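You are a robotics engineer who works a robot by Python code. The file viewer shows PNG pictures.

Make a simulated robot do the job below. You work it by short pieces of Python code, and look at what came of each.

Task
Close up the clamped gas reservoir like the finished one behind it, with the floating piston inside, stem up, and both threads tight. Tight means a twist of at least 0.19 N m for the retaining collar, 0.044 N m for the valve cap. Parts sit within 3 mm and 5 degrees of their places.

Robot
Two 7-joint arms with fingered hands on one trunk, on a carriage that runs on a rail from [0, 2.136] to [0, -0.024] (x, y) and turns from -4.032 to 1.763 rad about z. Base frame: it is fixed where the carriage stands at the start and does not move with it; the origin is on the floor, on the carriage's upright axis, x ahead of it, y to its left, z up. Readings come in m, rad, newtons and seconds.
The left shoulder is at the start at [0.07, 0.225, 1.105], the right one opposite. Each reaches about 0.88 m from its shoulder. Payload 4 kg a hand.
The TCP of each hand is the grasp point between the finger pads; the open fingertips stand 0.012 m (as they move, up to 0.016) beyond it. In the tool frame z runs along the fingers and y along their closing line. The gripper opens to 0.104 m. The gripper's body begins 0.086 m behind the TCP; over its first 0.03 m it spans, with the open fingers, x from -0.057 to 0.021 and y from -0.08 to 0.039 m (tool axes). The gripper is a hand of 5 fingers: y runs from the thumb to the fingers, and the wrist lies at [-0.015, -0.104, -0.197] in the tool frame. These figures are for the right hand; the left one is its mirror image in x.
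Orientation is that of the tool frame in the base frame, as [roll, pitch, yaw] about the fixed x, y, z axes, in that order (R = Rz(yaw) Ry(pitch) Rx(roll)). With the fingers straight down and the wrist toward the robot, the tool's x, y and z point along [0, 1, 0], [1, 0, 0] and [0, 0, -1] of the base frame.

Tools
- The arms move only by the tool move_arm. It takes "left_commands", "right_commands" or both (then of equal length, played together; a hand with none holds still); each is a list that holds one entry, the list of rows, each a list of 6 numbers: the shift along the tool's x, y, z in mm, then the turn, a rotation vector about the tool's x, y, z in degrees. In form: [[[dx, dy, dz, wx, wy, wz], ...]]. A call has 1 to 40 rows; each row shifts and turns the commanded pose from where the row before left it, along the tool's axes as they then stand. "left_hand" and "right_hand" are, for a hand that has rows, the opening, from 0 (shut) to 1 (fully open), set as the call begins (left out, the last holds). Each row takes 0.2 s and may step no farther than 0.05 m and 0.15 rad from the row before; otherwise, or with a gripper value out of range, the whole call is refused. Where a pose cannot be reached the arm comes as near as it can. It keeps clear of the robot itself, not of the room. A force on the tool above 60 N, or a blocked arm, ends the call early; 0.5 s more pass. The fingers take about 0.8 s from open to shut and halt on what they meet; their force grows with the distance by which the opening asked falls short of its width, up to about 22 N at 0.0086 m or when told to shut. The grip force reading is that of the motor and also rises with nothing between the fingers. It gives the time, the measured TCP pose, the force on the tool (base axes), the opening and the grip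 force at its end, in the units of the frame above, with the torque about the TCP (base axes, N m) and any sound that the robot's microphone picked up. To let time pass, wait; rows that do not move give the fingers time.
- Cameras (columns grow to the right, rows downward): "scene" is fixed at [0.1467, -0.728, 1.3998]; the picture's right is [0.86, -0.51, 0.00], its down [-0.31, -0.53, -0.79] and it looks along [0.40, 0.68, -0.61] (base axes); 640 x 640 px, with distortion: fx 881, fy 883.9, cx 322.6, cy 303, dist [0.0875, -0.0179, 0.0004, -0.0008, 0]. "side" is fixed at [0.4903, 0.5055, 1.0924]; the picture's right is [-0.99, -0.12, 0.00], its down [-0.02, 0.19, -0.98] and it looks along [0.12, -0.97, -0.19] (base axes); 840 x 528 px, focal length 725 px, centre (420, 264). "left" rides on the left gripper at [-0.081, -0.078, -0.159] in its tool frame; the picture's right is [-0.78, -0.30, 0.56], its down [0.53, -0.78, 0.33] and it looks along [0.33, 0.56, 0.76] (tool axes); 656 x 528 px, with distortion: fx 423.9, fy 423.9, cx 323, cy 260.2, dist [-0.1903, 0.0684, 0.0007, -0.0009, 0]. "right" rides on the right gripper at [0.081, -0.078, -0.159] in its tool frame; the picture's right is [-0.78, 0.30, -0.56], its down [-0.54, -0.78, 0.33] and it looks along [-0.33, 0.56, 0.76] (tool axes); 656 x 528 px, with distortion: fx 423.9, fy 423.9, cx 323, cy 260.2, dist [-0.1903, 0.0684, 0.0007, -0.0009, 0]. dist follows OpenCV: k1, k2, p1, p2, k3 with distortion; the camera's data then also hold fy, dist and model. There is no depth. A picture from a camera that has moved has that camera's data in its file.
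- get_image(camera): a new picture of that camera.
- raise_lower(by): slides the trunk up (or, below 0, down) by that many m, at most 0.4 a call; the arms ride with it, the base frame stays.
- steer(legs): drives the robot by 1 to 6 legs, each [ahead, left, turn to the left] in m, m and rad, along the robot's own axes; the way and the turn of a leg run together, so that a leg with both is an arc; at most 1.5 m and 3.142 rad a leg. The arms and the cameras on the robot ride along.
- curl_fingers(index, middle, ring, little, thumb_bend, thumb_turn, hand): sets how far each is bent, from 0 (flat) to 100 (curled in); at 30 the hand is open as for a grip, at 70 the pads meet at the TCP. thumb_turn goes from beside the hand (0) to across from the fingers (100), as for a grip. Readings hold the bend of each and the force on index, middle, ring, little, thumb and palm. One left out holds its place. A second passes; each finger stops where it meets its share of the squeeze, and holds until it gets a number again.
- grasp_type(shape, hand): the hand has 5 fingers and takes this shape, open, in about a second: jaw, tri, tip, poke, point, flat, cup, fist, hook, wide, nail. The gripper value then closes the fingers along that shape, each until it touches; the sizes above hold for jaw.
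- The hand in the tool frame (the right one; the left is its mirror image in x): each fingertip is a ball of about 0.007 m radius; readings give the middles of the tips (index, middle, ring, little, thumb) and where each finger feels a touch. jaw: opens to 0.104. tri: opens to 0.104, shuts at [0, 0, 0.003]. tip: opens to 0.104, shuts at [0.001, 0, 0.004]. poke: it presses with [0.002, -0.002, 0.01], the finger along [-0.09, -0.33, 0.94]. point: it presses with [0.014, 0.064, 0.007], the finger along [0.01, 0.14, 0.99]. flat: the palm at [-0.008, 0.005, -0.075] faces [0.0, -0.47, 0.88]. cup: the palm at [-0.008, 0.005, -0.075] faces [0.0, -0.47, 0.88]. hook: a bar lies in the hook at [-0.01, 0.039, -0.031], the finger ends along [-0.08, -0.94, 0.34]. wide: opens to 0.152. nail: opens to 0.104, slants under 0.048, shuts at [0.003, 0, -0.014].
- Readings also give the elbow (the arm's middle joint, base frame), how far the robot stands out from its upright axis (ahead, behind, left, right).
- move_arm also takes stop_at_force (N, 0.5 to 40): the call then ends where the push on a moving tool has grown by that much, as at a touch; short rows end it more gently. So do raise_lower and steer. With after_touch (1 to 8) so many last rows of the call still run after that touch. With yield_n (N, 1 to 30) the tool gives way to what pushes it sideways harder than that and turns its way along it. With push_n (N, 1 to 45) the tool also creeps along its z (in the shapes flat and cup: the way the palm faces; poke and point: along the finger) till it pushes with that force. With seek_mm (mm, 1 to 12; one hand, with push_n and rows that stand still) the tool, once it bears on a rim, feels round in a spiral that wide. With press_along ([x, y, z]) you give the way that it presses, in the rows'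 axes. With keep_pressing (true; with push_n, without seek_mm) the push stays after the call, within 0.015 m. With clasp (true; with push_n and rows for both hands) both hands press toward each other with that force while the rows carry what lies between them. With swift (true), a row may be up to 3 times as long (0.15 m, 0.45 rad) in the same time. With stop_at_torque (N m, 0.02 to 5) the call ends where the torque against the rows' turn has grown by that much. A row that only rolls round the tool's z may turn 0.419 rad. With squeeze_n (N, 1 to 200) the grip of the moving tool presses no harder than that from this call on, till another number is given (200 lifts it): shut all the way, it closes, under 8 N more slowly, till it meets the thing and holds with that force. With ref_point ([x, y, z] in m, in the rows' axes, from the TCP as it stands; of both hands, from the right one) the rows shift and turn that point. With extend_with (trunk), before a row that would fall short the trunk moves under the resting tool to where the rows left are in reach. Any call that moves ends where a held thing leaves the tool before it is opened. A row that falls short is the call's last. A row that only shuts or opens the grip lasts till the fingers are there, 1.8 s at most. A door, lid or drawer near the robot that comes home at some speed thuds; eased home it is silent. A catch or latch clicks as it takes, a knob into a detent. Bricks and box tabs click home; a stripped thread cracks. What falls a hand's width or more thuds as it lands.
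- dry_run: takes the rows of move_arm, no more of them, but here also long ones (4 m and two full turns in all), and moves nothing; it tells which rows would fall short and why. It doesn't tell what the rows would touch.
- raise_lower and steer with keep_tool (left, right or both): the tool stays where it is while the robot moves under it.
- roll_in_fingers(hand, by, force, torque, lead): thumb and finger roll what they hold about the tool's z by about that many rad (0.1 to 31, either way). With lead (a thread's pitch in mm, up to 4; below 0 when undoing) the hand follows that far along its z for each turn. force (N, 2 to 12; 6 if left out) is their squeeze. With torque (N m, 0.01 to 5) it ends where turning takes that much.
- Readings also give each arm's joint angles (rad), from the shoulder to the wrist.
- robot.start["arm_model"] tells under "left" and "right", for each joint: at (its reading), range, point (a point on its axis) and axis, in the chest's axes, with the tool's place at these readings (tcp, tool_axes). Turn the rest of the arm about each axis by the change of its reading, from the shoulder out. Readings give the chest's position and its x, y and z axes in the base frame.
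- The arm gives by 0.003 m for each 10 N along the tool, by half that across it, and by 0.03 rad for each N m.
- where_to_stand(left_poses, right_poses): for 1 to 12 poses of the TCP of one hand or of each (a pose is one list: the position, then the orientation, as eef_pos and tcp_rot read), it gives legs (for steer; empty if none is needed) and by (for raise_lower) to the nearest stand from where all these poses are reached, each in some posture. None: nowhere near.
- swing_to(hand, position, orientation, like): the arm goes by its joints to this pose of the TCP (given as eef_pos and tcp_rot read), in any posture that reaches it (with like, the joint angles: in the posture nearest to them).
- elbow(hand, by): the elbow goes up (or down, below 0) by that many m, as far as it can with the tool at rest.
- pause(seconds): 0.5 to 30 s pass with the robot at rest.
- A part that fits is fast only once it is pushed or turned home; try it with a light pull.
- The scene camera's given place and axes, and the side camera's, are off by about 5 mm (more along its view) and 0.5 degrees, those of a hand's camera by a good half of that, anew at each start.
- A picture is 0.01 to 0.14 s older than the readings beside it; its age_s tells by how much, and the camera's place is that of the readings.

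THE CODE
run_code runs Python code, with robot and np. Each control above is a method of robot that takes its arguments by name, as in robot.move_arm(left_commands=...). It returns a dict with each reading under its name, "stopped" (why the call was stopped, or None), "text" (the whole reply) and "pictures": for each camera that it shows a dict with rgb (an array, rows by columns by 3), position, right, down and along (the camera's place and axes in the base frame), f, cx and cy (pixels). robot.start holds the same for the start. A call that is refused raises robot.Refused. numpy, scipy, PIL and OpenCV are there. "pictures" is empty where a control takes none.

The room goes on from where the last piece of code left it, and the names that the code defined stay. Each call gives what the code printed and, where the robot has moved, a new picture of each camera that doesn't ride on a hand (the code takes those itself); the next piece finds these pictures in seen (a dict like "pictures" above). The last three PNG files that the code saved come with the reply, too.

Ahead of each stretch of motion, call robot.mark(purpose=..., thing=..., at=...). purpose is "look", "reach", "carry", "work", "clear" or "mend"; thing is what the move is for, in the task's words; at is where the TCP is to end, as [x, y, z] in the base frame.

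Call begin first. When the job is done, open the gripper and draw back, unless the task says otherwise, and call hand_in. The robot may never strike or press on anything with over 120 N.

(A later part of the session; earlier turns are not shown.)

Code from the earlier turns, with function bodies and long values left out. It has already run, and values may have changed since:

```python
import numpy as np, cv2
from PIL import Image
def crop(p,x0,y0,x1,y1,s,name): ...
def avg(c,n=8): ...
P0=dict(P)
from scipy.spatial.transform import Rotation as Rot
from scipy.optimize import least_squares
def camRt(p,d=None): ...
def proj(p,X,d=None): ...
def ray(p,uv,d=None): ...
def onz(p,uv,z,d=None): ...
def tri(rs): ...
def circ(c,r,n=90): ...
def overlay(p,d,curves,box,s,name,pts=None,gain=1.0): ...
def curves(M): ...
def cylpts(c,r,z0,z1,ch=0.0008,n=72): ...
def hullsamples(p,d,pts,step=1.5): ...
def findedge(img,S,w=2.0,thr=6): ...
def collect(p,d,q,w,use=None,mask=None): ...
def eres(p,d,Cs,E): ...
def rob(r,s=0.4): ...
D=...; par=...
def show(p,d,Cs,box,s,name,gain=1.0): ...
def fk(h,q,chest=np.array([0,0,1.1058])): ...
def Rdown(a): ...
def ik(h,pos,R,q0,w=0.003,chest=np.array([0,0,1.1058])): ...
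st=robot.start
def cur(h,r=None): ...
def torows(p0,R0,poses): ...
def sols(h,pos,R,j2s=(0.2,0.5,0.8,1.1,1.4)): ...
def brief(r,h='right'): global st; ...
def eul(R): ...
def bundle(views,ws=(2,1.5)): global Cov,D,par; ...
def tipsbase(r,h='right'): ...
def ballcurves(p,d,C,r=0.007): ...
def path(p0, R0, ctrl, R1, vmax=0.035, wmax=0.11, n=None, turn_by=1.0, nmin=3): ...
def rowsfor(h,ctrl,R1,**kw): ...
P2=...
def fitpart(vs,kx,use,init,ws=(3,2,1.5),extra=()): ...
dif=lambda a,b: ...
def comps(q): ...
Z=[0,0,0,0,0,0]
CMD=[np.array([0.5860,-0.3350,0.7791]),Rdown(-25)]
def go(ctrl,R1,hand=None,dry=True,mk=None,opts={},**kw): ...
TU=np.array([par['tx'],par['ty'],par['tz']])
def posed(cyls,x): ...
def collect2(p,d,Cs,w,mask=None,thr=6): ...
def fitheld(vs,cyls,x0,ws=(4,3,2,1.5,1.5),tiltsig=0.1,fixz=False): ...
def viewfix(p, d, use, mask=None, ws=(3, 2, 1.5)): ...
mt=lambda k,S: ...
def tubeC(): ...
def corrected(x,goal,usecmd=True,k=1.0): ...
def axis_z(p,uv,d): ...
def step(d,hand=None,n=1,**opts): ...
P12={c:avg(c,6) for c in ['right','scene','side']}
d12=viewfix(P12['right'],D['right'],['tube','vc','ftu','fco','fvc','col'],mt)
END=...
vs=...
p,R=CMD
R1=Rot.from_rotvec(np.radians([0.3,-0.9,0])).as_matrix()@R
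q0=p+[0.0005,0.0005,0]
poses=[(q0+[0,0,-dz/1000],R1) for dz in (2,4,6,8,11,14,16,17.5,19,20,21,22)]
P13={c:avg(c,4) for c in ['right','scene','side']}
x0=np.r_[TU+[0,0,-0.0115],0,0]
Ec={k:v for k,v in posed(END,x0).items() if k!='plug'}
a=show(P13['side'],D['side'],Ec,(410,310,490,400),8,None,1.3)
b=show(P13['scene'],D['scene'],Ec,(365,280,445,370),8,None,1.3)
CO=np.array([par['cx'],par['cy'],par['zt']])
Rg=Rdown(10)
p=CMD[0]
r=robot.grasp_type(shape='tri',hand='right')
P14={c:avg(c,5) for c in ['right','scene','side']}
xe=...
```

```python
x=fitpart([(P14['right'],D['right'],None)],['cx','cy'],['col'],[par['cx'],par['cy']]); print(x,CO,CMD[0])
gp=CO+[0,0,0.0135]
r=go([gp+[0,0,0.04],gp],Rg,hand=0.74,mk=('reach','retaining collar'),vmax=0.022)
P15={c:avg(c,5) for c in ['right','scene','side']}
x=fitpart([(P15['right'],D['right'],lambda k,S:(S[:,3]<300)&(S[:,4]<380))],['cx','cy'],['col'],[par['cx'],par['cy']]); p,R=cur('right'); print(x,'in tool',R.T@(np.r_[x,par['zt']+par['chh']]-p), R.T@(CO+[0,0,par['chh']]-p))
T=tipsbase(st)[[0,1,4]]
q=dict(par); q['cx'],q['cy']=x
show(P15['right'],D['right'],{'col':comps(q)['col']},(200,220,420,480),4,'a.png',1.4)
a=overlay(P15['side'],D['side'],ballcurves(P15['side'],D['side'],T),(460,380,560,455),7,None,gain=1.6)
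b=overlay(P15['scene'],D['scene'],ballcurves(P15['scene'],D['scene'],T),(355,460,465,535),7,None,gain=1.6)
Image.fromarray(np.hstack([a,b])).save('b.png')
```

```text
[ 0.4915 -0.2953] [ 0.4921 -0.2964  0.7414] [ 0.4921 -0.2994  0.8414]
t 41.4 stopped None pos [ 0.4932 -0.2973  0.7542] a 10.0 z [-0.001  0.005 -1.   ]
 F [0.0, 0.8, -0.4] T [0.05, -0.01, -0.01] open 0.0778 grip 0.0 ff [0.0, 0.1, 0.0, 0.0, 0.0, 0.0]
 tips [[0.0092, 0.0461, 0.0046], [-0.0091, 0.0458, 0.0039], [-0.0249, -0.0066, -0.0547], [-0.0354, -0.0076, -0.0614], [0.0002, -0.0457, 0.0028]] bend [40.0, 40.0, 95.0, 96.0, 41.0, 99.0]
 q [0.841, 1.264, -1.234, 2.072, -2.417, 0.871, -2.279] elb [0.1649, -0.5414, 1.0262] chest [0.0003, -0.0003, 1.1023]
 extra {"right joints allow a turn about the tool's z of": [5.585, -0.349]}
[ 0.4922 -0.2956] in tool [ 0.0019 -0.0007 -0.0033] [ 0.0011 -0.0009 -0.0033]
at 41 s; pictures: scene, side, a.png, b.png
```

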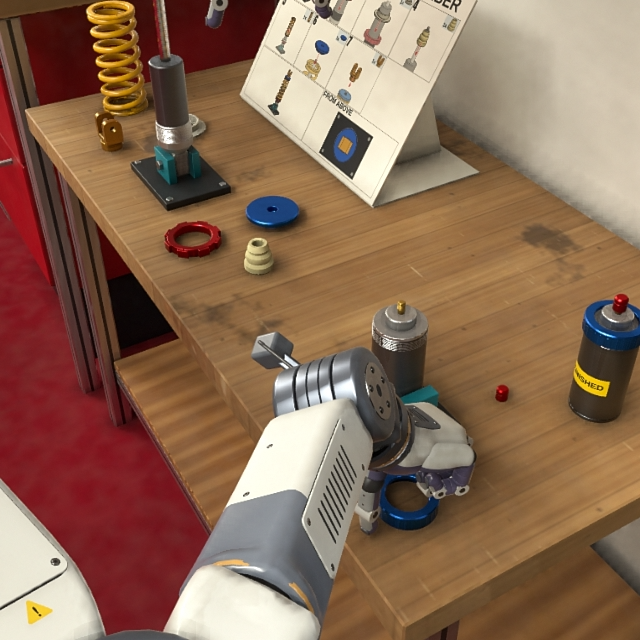

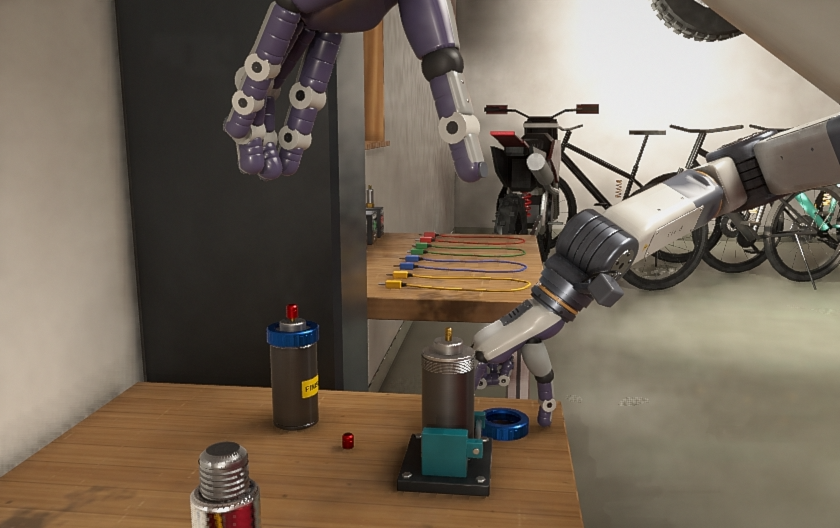

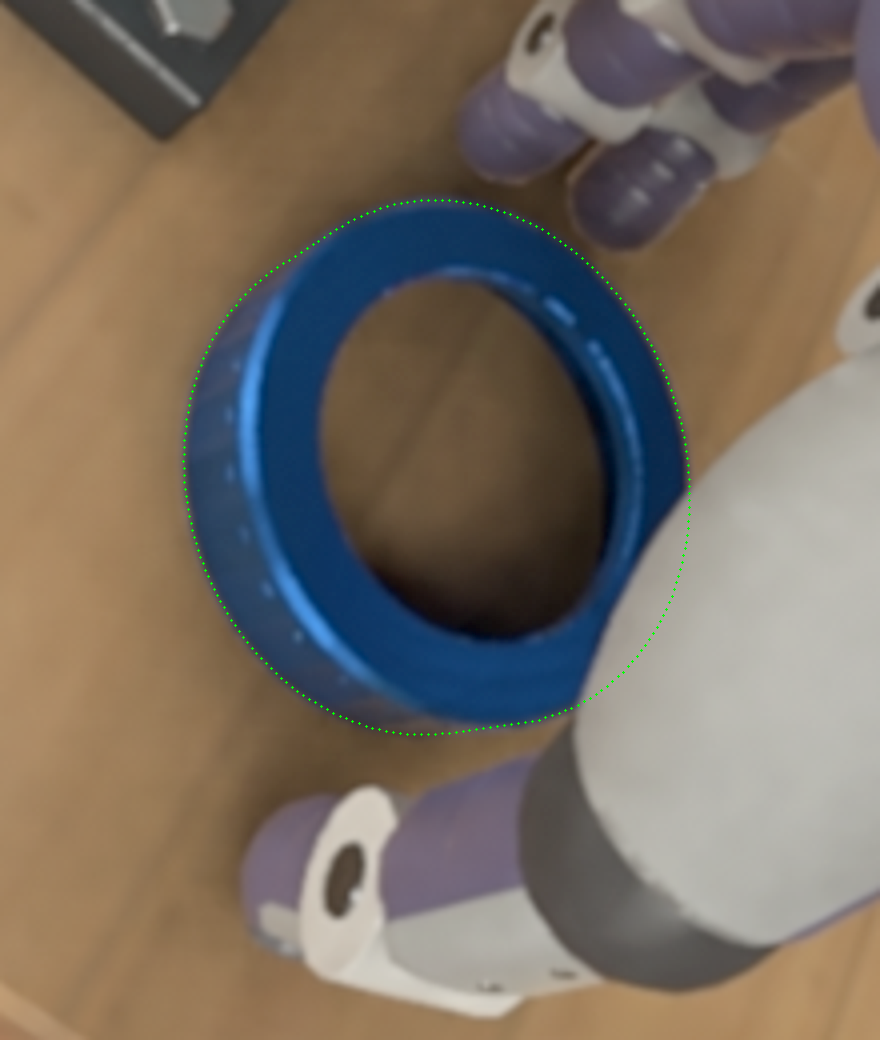

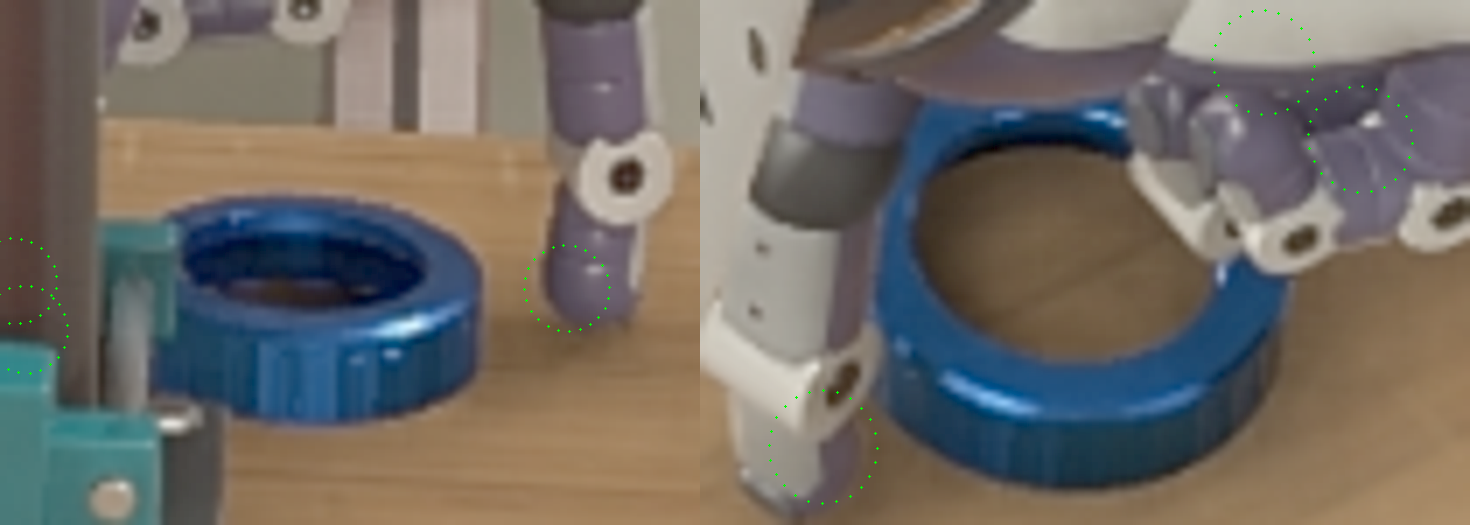

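```python
r=step([1.2,0,0,0,0,0],hand=0.0,squeeze_n=14,n=2)
if r['right_grasp_force']<8: r=step(Z)
p,R=cur('right'); CMD[0]=CMD[0]
if r['right_opening']>0.05 and r['right_grasp_force']>8:
    Rg=Rdown(33); p=CMD[0]
    hb=p[2]-par['zt']  # TCP above the collar's underside
    tgt=TU+[0.0005,0,0.003+0.011+0.012+0.006+hb]
    r=go([p+[0,-0.002,0.12],(0.50,-0.275,0.93),tgt+[-0.003,-0.006,0.018],tgt,tgt+[0,0,-0.018]],Rg,mk=('carry','retaining collar',TU+[0,0,0.006]),vmax=0.028)
    P16={c:avg(c,6) for c in ['right','scene','side']}
    COL={'col':(par['cr'],0,par['chh'])}
    x0=np.r_[CMD[0]-[0,0,hb],0,0]
    show(P16['right'],D['right'],{**posed(COL,x0),**tubeC()},(150,230,420,480),4,'a.png',1.3)
    a=show(P16['side'],D['side'],{},(400,290,500,390),7,None,1.3); b=show(P16['scene'],D['scene'],{},(355,265,455,365),7,None,1.3)
    Image.fromarray(np.hstack([a,b])).save('b.png')
```

```text
t 43.4 stopped None pos [ 0.4923 -0.2965  0.7534] a 10.0 z [-0.001  0.005 -1.   ]
 F [-0.3, 0.4, -0.9] T [-0.01, -0.02, -0.02] open 0.0521 grip 15.0 ff [6.8, 7.0, 0.0, 0.1, 13.9, 0.1]
 tips [[0.0091, 0.0334, 0.0035], [-0.009, 0.0328, 0.0039], [-0.0253, -0.0072, -0.0624], [-0.0355, -0.0081, -0.0672], [-0.0006, -0.035, 0.0029]] bend [50.0, 50.0, 99.0, 100.0, 50.0, 100.0]
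 q [0.841, 1.26, -1.234, 2.073, -2.421, 0.874, -2.276] elb [0.1664, -0.5449, 1.0273] chest [0.0003, -0.0002, 1.1023]
 extra {'right_touch': [[0.0079, 0.0289, 0.0032], [-0.0065, 0.0291, 0.0038], None, None, [0.0011, -0.0289, 0.0037]], "right joints allow a turn about the tool's z of": [5.585, -0.349]}
t 46.8 stopped None pos [ 0.5493 -0.1929  0.8931] a 33.1 z [-0.003  0.003 -1.   ]
 F [0.3, 0.0, -0.9] T [0.0, 0.0, 0.01] open 0.052 grip 13.3 ff [6.0, 6.9, 0.0, 0.1, 13.5, 0.1]
 tips [[0.0091, 0.0334, 0.0035], [-0.009, 0.0328, 0.0039], [-0.025, -0.0046, -0.0646], [-0.0363, -0.0065, -0.0704], [-0.0006, -0.035, 0.0029]] bend [50.0, 50.0, 100.0, 100.0, 50.0, 100.0]
 q [1.19, 0.993, -1.134, 1.955, -1.932, 1.138, -2.787] elb [0.2576, -0.5002, 1.0362] chest [0.0003, -0.0003, 1.1024]
 extra {'right_touch': [[0.0081, 0.0287, 0.0046], [-0.007, 0.0289, 0.0043], None, None, [-0.0003, -0.0296, 0.0036]], "right joints allow a turn about the tool's z of": [5.934, -0.175]}
at 47 s; pictures: scene, side, a.png, b.png
```

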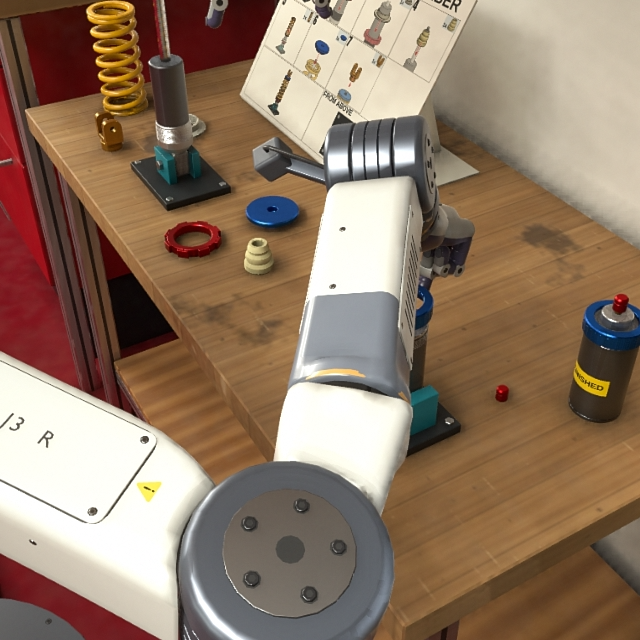

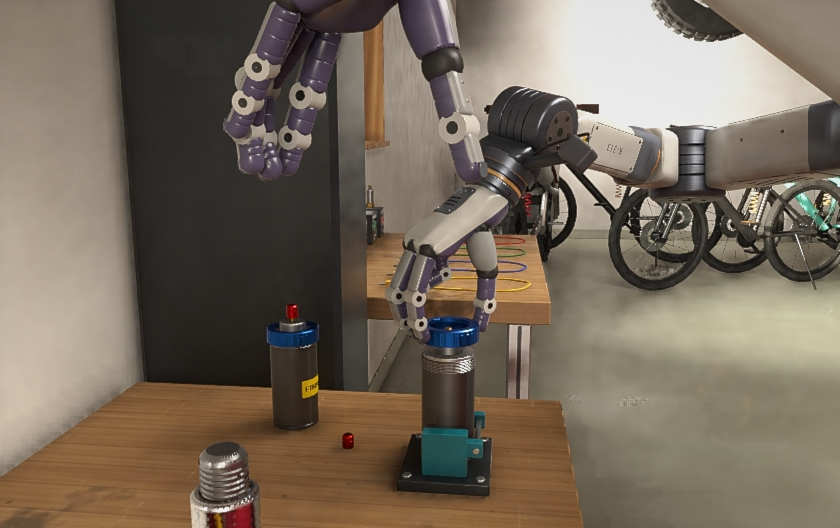

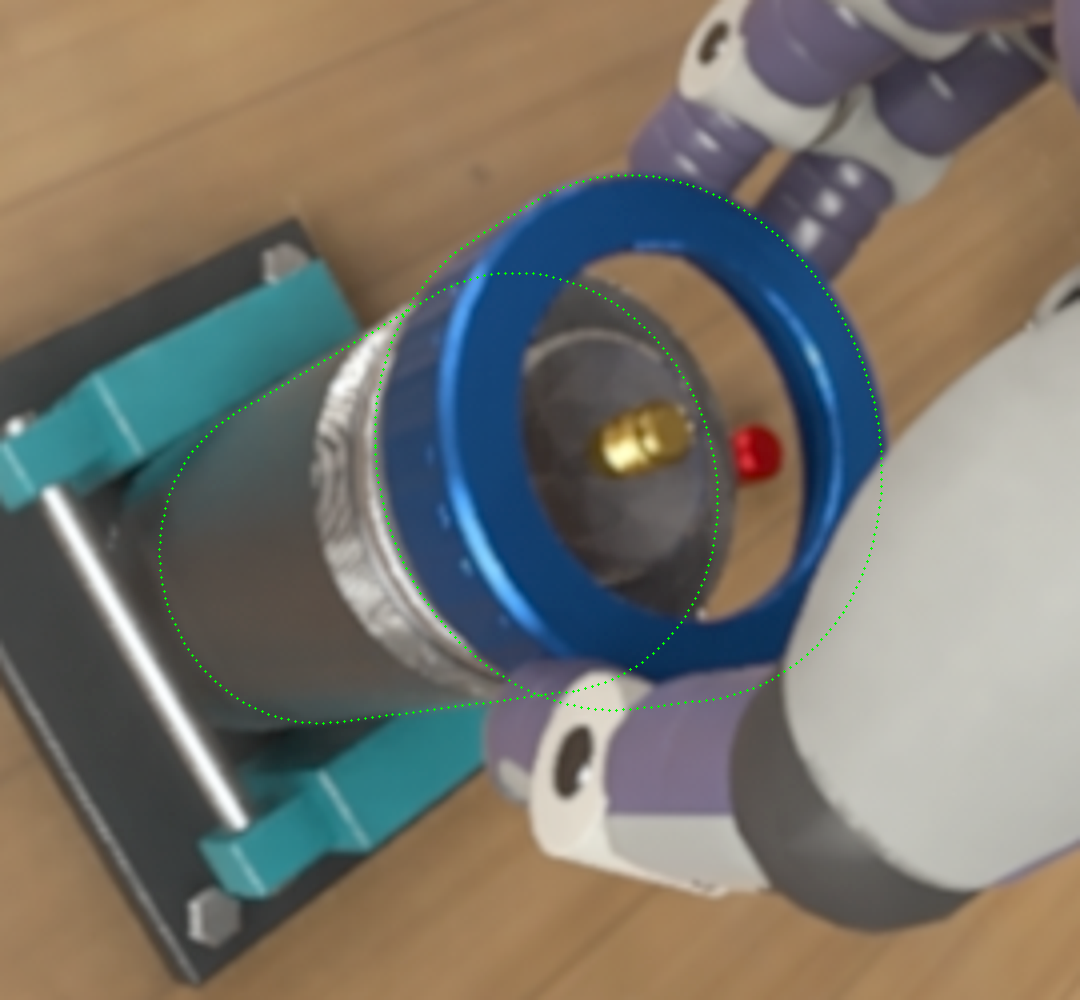

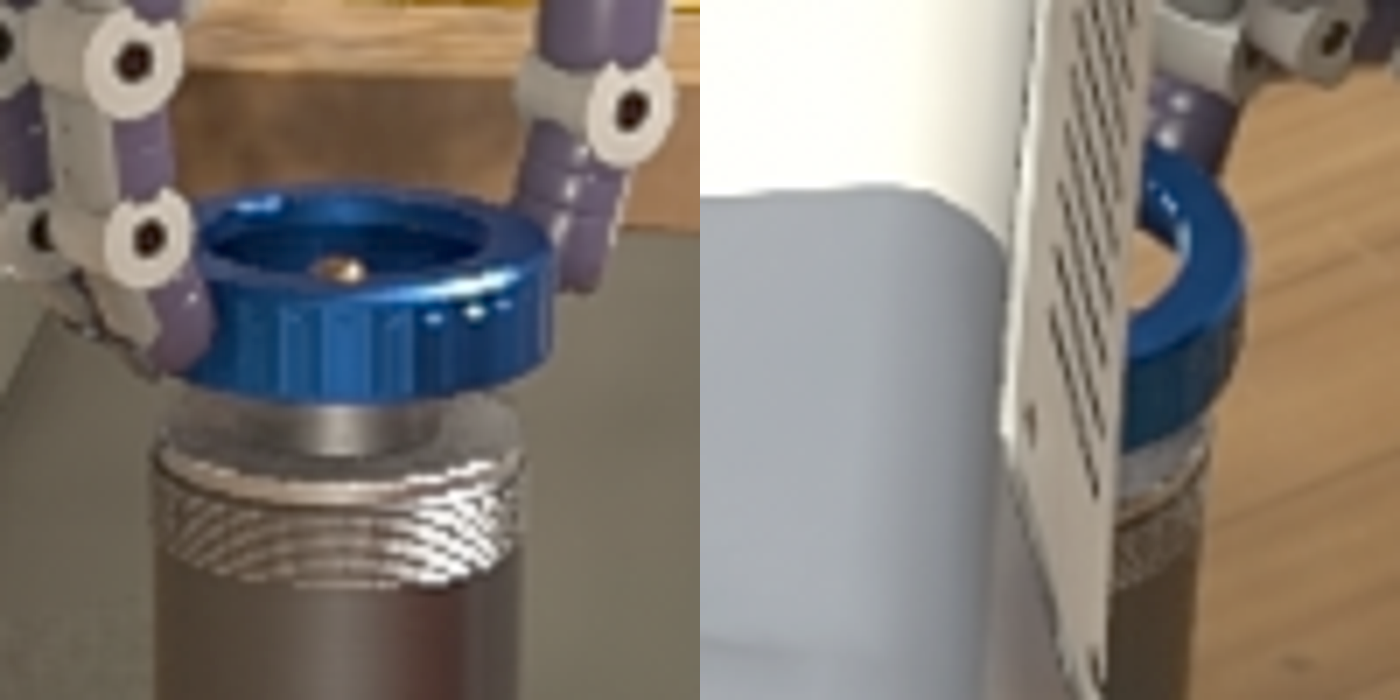

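```python
_c2=comps
def comps(q):
    C=_c2(q); E_=posed(END,np.r_[q['tx'],q['ty'],q['tz']-0.0108,0,0]); C['tst']=E_['st']; C['tbo']=E_['boss']; C['tfl']=E_['fl']; return C
m16=lambda k,S:((k=='tube')&(S[:,3]<250))|(k=='tst')|((k=='vc')&(S[:,3]>336))|((k=='tfl')&(S[:,3]>305)&(S[:,4]<375)&(S[:,4]>303))|np.isin(k,['fco','fvc','ftu'])&(S[:,3]<400)
d16=viewfix(P16['right'],D['right'],['tube','vc','tst','tfl'],m16)
vs=[(P16['side'],D['side'],lambda k,S:(S[:,3]>431)),
    (P16['scene'],D['scene'],lambda k,S:(S[:,3]>421)),
    (P16['right'],d16,lambda k,S:(S[:,4]<335)|((S[:,3]<275)))]
xc=fitheld(vs,COL,[*(TU+[-0.001,0,0.015]),0,0],ws=(3,2,1.5,1.5),tiltsig=0.02)
Cc=comps(par)
show(P16['right'],d16,{**posed(COL,xc),**{k:Cc[k] for k in('tube','tst','tfl','vc')}},(150,230,420,480),4,'a.png',1.3)
a=show(P16['side'],D['side'],{**posed(COL,xc),**tubeC()},(400,290,500,390),7,None,1.3); b=show(P16['scene'],D['scene'],{**posed(COL,xc),**tubeC()},(355,265,455,365),7,None,1.3)
Image.fromarray(np.hstack([a,b])).save('b.png'); print(CMD[0])
crop(P14['right'],160,20,300,160,8,'c.png')
```

```text
viewfix [-0.0005  0.0004  0.0002  0.0007 -0.0002  0.0003]
pos [ 0.5476 -0.1943  0.8802] -TU mm [-0.67 -0.51 15.43] tilt rx,ry deg [0.43 0.33] sd [0.08 0.06 0.09] [0.23 0.24]
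[ 0.5488 -0.1938  0.8923]
at 47 s; pictures: a.png, b.png, c.png
```

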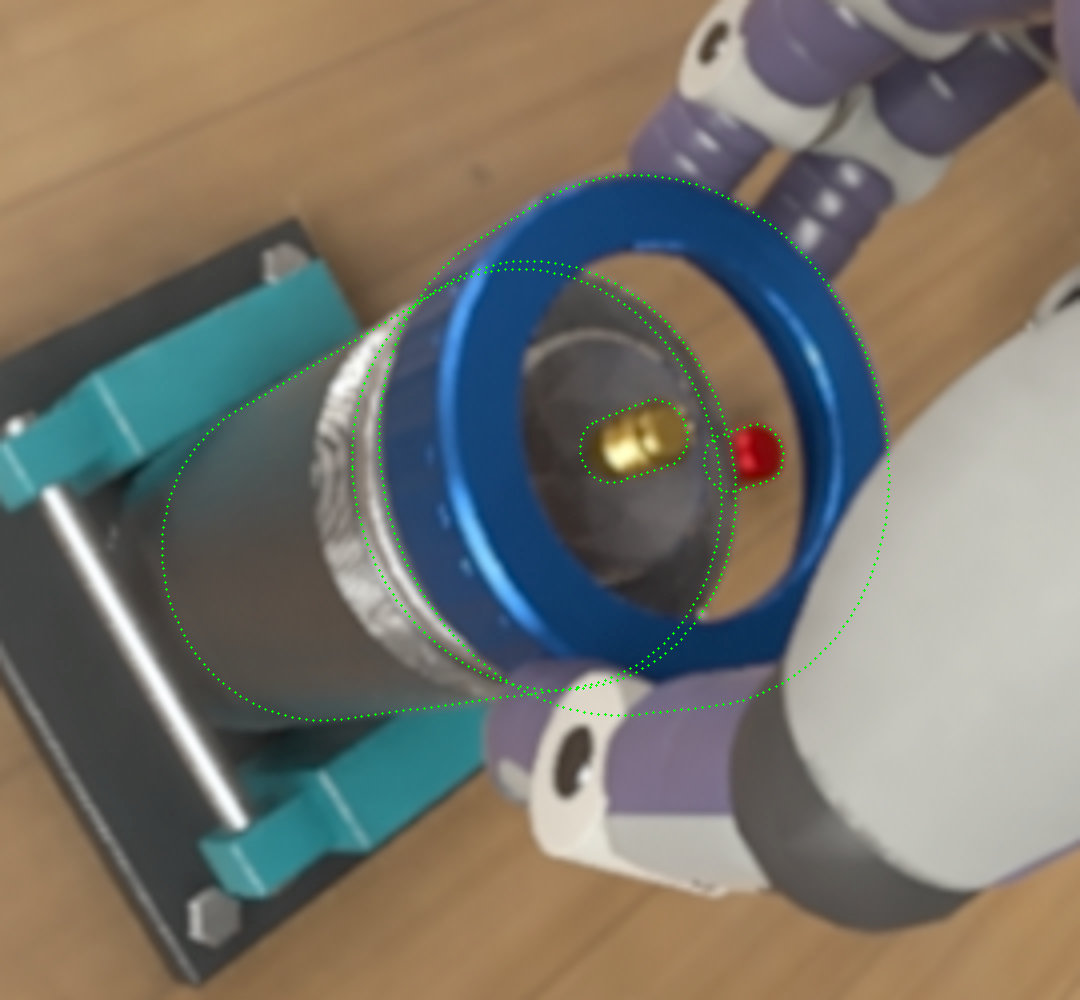

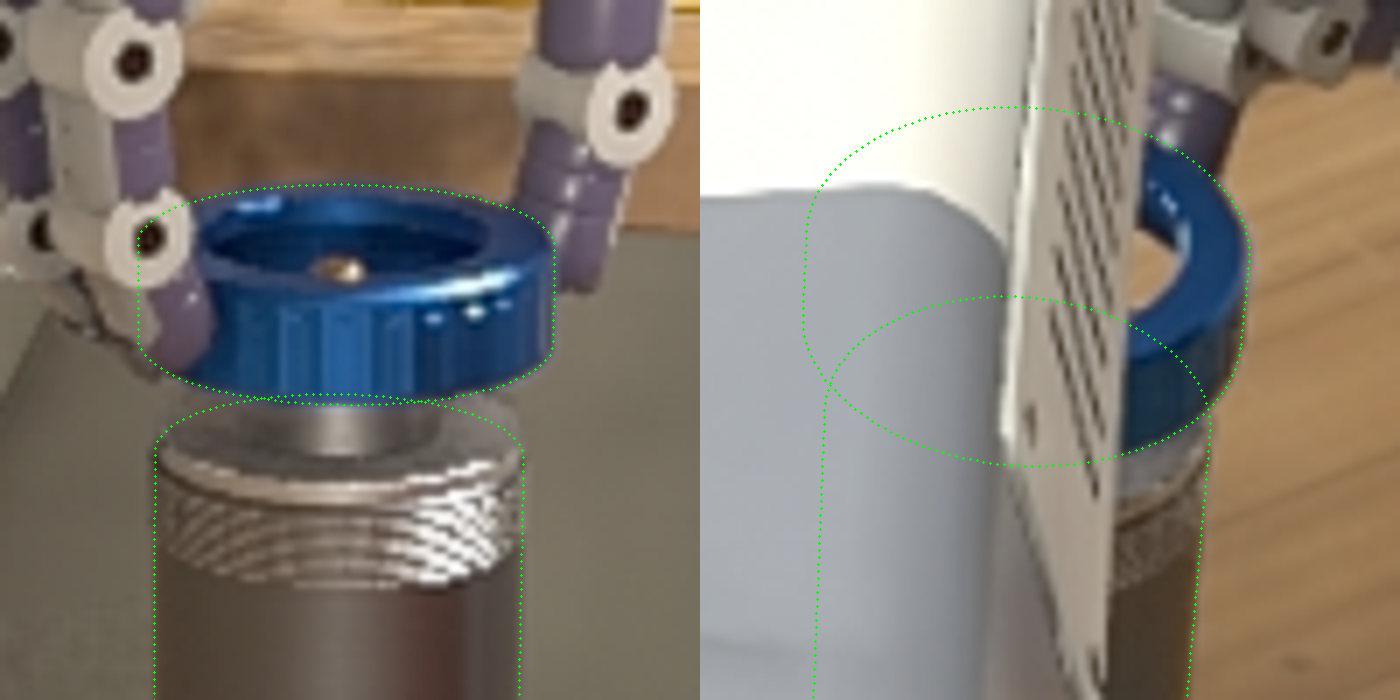

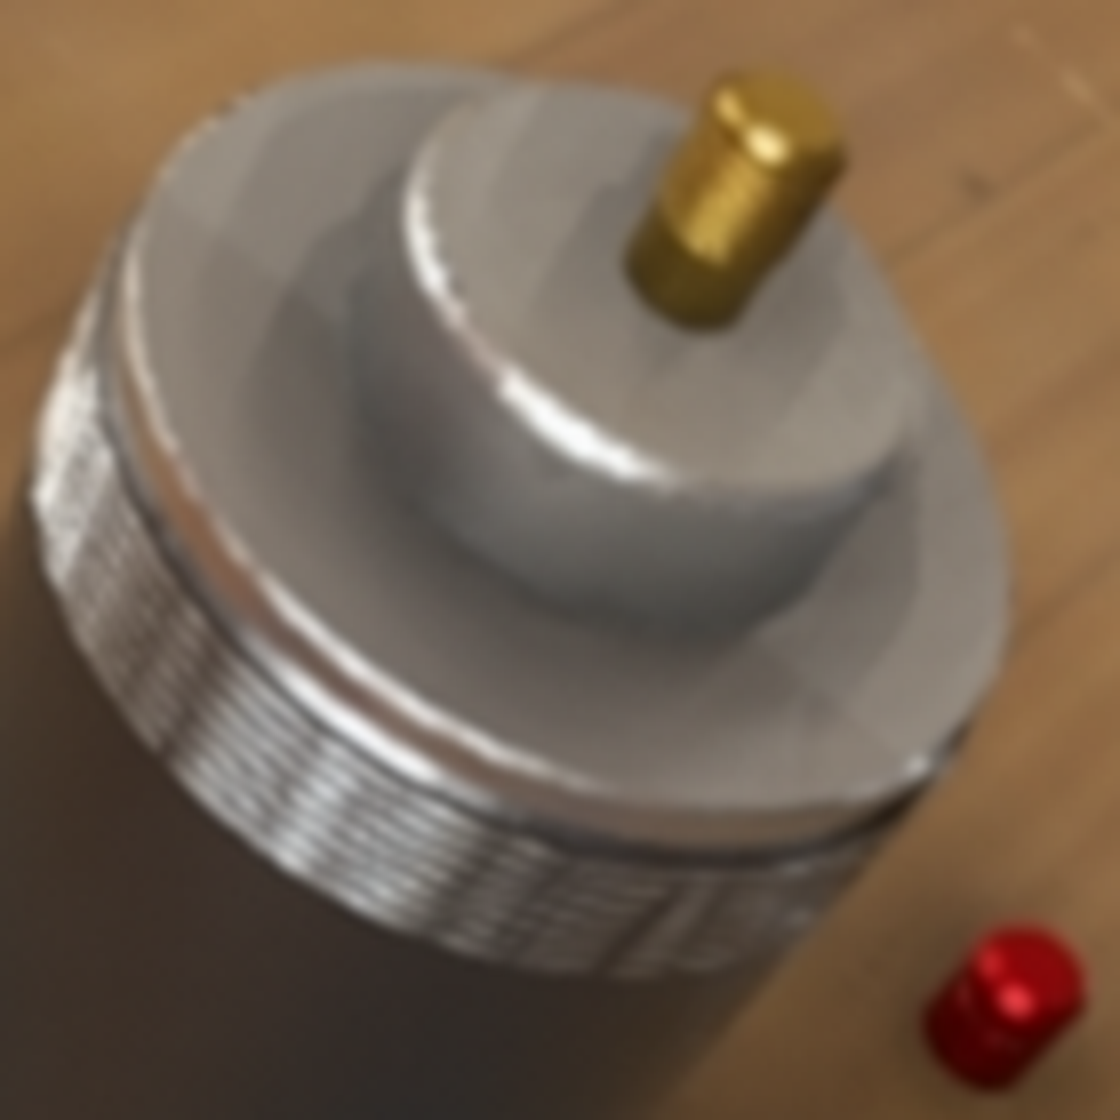

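```python
p,R=CMD; q0=p+[0.0005,0.0003,0]
poses=[(q0+[0,0,-dz/1000],R) for dz in (4,8,11,13,15,17,19,21,23,25,27)]
robot.mark(purpose='carry',thing='retaining collar',at=[0.549,-0.1935,0.871])
r=robot.move_arm(right_commands=torows(p,R,poses),stop_at_force=3.5); brief(r)
CMD[:]=cur('right') if r['stopped'] else poses[-1]
def sidecol(z0,mask=lambda k,S:(S[:,3]>433),pic=None,name='b.png'):
    pic=pic or avg('side',6)
    x=np.r_[TU+[0,0,z0],0,0]
    for w in (3,2,1.5):
        E=collect2(pic,D['side'],posed(COL,x),w,mask)
        s=least_squares(lambda x:np.r_[0.5*rob(eres(pic,D['side'],posed(COL,x),E)),(x[1]-TU[1])/1e-4,x[3:]/0.03],x,x_scale=[.001]*3+[.02]*2); x=s.x
    print('collar foot rel rim mm',((x[:3]-TU)*1000).round(2),'tilt',np.degrees(x[3:]).round(2))
    a=show(pic,D['side'],posed(COL,x),(400,300,500,390),7,None,1.3); b=show(pic,D['side'],{},(400,300,500,390),7,None,1.3)
    Image.fromarray(np.hstack([a,b])).save(name); return x
xc=sidecol(st['right_eef_pos'][2]-0.8931+0.0154)
# finished one: boss top against collar top
FB={'boss':(par['ebr'],-0.005,0)}
xf=fitheld([(P2['right'],D['right'],lambda k,S:S[:,4]<60),(P0['side'],D['side'],lambda k,S:S[:,4]<326),(P0['scene'],D['scene'],lambda k,S:S[:,4]<312)],FB,[par['fx'],par['fy'],par['fc1']+0.007,0,0],ws=(3,2,1.5),tiltsig=0.001)
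print('finished boss top - collar top',xf[2]-par['fc1'],'valve cap top - boss top',par['fv']-xf[2])
overlay(avg('right',3),D['right'],[],(180,230,420,450),4,'a.png',gain=1.3);
```

```text
t 48.8 stopped stopped in row 7 (right hand): the force on the tool changed by as much as was asked; the commanded pose now lies on the row's line, as far along as the tool got pos [ 0.5502 -0.1945  0.8752] a 33.2 z [-0.001  0.006 -1.   ]
 F [2.6, 3.5, -1.1] T [0.03, -0.07, -0.02] open 0.052 grip 14.1 ff [7.4, 8.0, 0.1, 0.0, 12.5, 0.0]
 tips [[0.0092, 0.0339, 0.0047], [-0.0083, 0.0337, 0.0043], [-0.025, -0.0046, -0.0646], [-0.0363, -0.0065, -0.0704], [0.0005, -0.0342, 0.0032]] bend [49.0, 50.0, 100.0, 100.0, 50.0, 100.0]
 q [1.155, 0.997, -1.147, 1.953, -1.962, 1.1, -2.787] elb [0.2569, -0.5028, 1.0283] chest [0.0008, 0.0, 1.1024]
 extra {'right_touch': [[0.0079, 0.0302, 0.004], [-0.0073, 0.0291, 0.0043], None, None, [0.0003, -0.029, 0.0028]], "right joints allow a turn about the tool's z of": [5.934, -0.175], 'stopped in row 7 (right hand)': "the force on the tool changed by as much as was asked; the commanded pose now lies on the row's line, as far along as the tool got"}
collar foot rel rim mm [-0.05 -0.   -2.58] tilt [-0.3   0.02]
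pos [ 0.738  -0.2881  0.8663] -TU mm [189.75 -94.31   1.56] tilt rx,ry deg [-0. -0.] sd [0.16 0.16 0.12] [0.06 0.06]
finished boss top - collar top 0.007125056197779811 valve cap top - boss top 0.017714557802592457
at 49 s; pictures: scene, side, b.png, a.png
```

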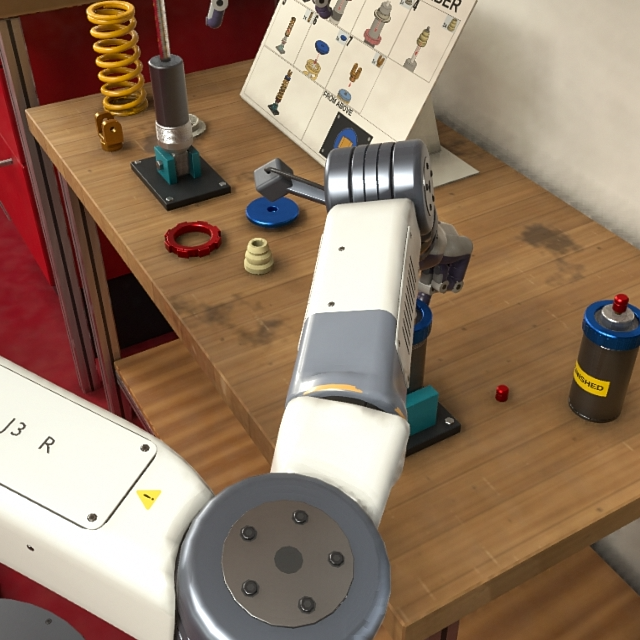

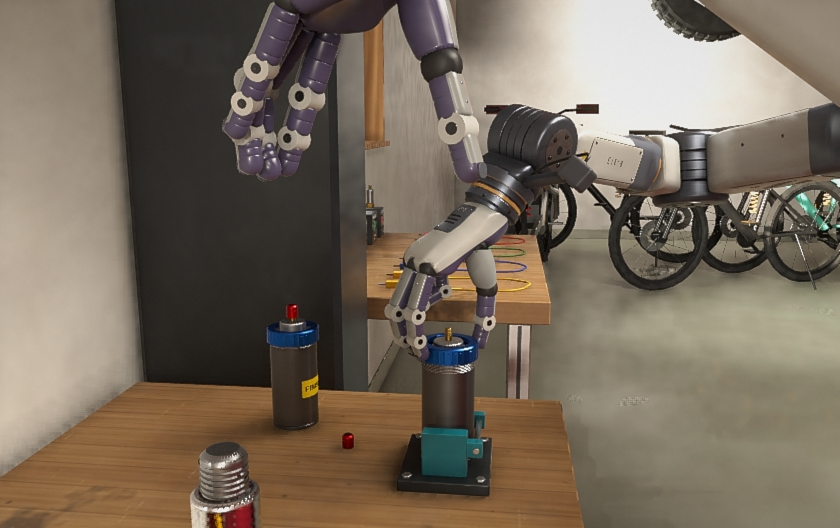

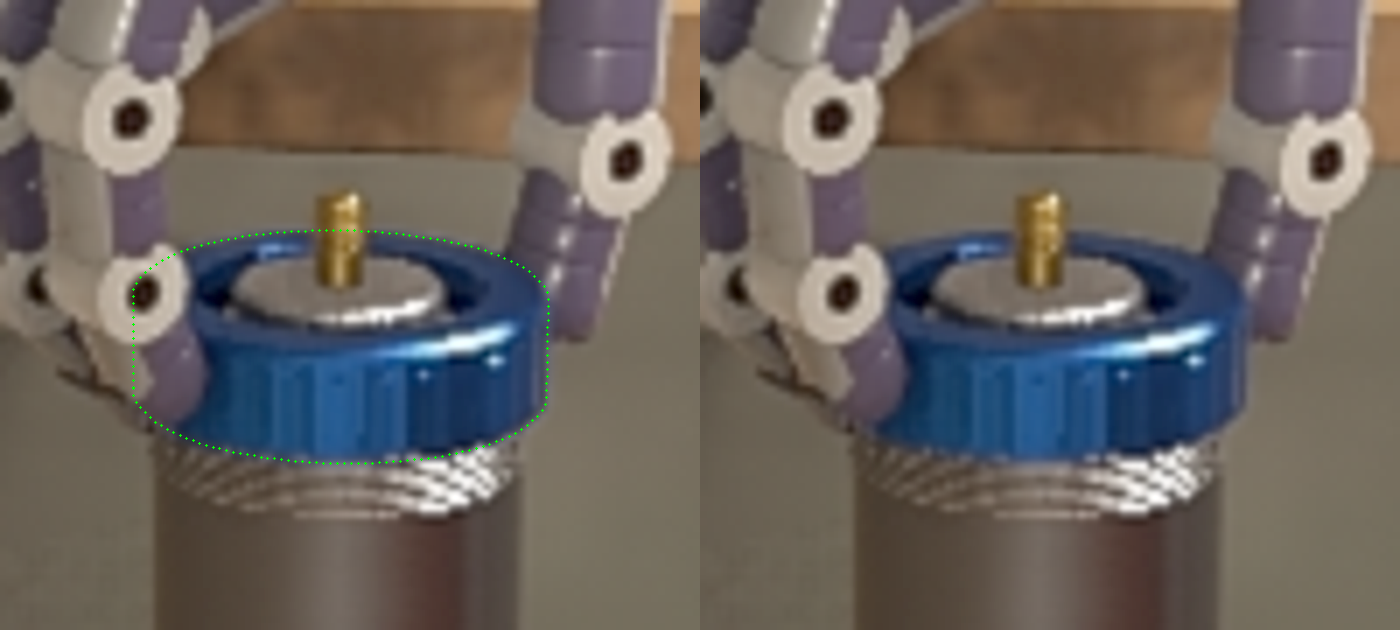

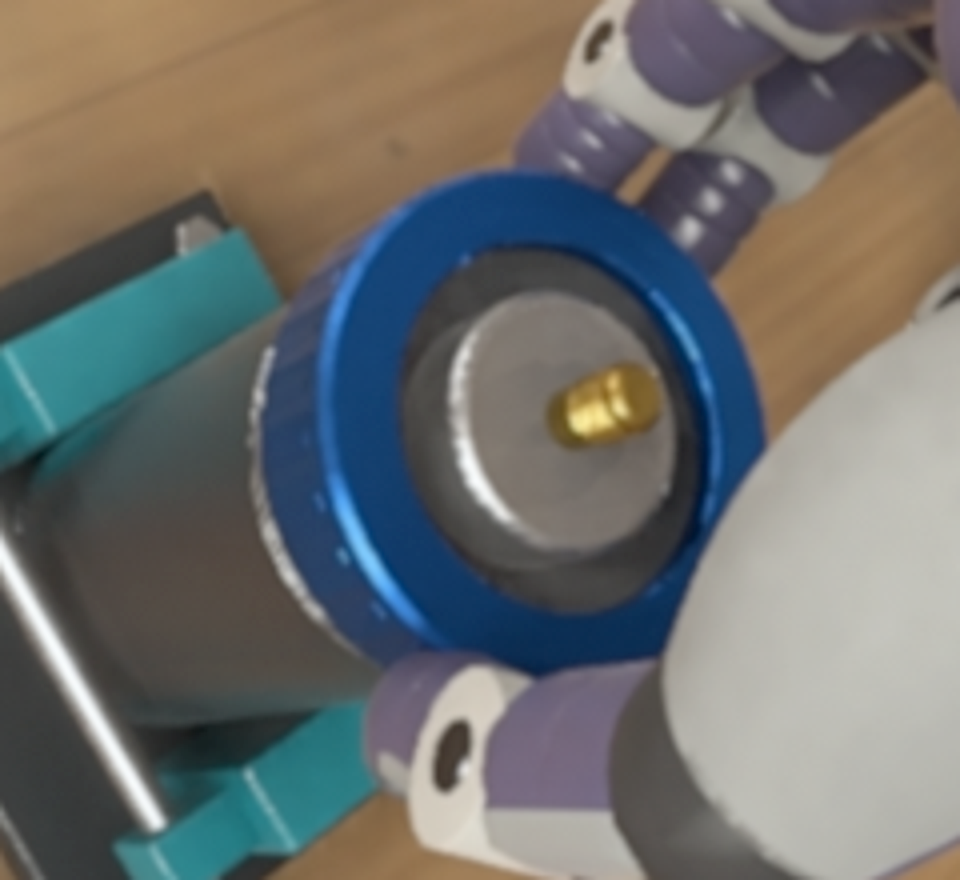

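```python
def turnrows(deg,per=11.0,dz=0.0,first=(0,0)):
    n=int(np.ceil(abs(deg)/per))+1; w=np.ones(n); w[0]=w[-1]=0.5; w/=w.sum()
    rows=[[0,0,float(dz*k),0,0,float(deg*k)] for k in w]; rows[0][0]+=first[0]; rows[0][1]+=first[1]
    return rows
d=robot.dry_run(right_commands=[turnrows(150)]); print(d['text'])
q=np.array(st['right_joint angles'])
for a in range(33,-151,-30):
    q,e=ik('right',CMD[0],Rdown(a),q); print(a,q.round(2),round(e,4),fk('right',q)[2][3].round(2))
if 'fall short' not in d['text']:
    robot.mark(purpose='work',thing='retaining collar',at=[0.549,-0.194,0.869])
    r=robot.move_arm(right_commands=[turnrows(135,first=(0.15,0.5))],push_n=3,stop_at_torque=0.2,squeeze_n=10); brief(r)
    CMD[:]=cur('right')
    xc=sidecol(-0.003,mask=lambda k,S:(S[:,3]<440)|(S[:,3]>468))
    overlay(avg('right',3),D['right'],[],(180,230,420,450),4,'a.png',gain=1.3);
```

```text
every row is in reach
right fingertips at the last pose, as now bent (base frame): [[0.542, -0.229, 0.872], [0.526, -0.22, 0.872], [0.529, -0.179, 0.941], [0.519, -0.172, 0.946], [0.565, -0.164, 0.873]]
33 [ 1.15  0.99 -1.15  1.95 -1.97  1.1  -2.78] 0.0 [ 0.26 -0.5   1.03]
3 [ 1.13  0.91 -1.14  2.05 -2.32  1.4  -2.13] 0.0 [ 0.28 -0.48  1.02]
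-27 [ 1.14  0.74 -1.16  2.01 -2.47  1.8  -1.65] 0.0 [ 0.31 -0.44  1.  ]
-57 [ 1.39  0.63 -1.45  1.86 -2.26  1.99 -1.06] 0.0001 [ 0.35 -0.41  1.06]
-87 [ 1.63  0.5  -1.75  1.64 -1.84  1.99 -0.53] 0.0001 [ 0.38 -0.37  1.12]
-117 [ 1.7   0.4  -1.87  1.4  -1.5   1.99 -0.15] 0.0 [ 0.39 -0.34  1.14]
-147 [ 1.69  0.37 -1.89  1.19 -1.23  1.99  0.21] 0.0 [ 0.39 -0.33  1.14]
t 52.1 stopped None pos [ 0.5494 -0.1948  0.8743] a -102.1 z [-0.001 -0.003 -1.   ]
 F [-0.5, 1.3, 0.8] T [-0.09, 0.05, 0.06] open 0.0521 grip 9.9 ff [4.9, 4.6, 0.0, 0.1, 10.8, 0.0]
 tips [[0.009, 0.0329, 0.0026], [-0.0092, 0.0327, 0.0038], [-0.025, -0.0046, -0.0646], [-0.0363, -0.0065, -0.0704], [-0.0006, -0.0349, 0.003]] bend [50.0, 50.0, 100.0, 100.0, 51.0, 100.0]
 q [1.637, 0.449, -1.759, 1.522, -1.703, 2.032, -0.33] elb [0.3825, -0.3533, 1.1199] chest [0.0003, -0.0002, 1.1024]
 extra {'right_touch': [[0.0085, 0.0281, 0.0028], [-0.0069, 0.028, 0.0047], None, None, [0.0004, -0.0309, 0.0023]], "right joints allow a turn about the tool's z of": [3.491, -2.443]}
collar foot rel rim mm [ 0.08  0.   -3.19] tilt [0.18 0.34]
at 52 s; pictures: scene, side, b.png, a.png
```

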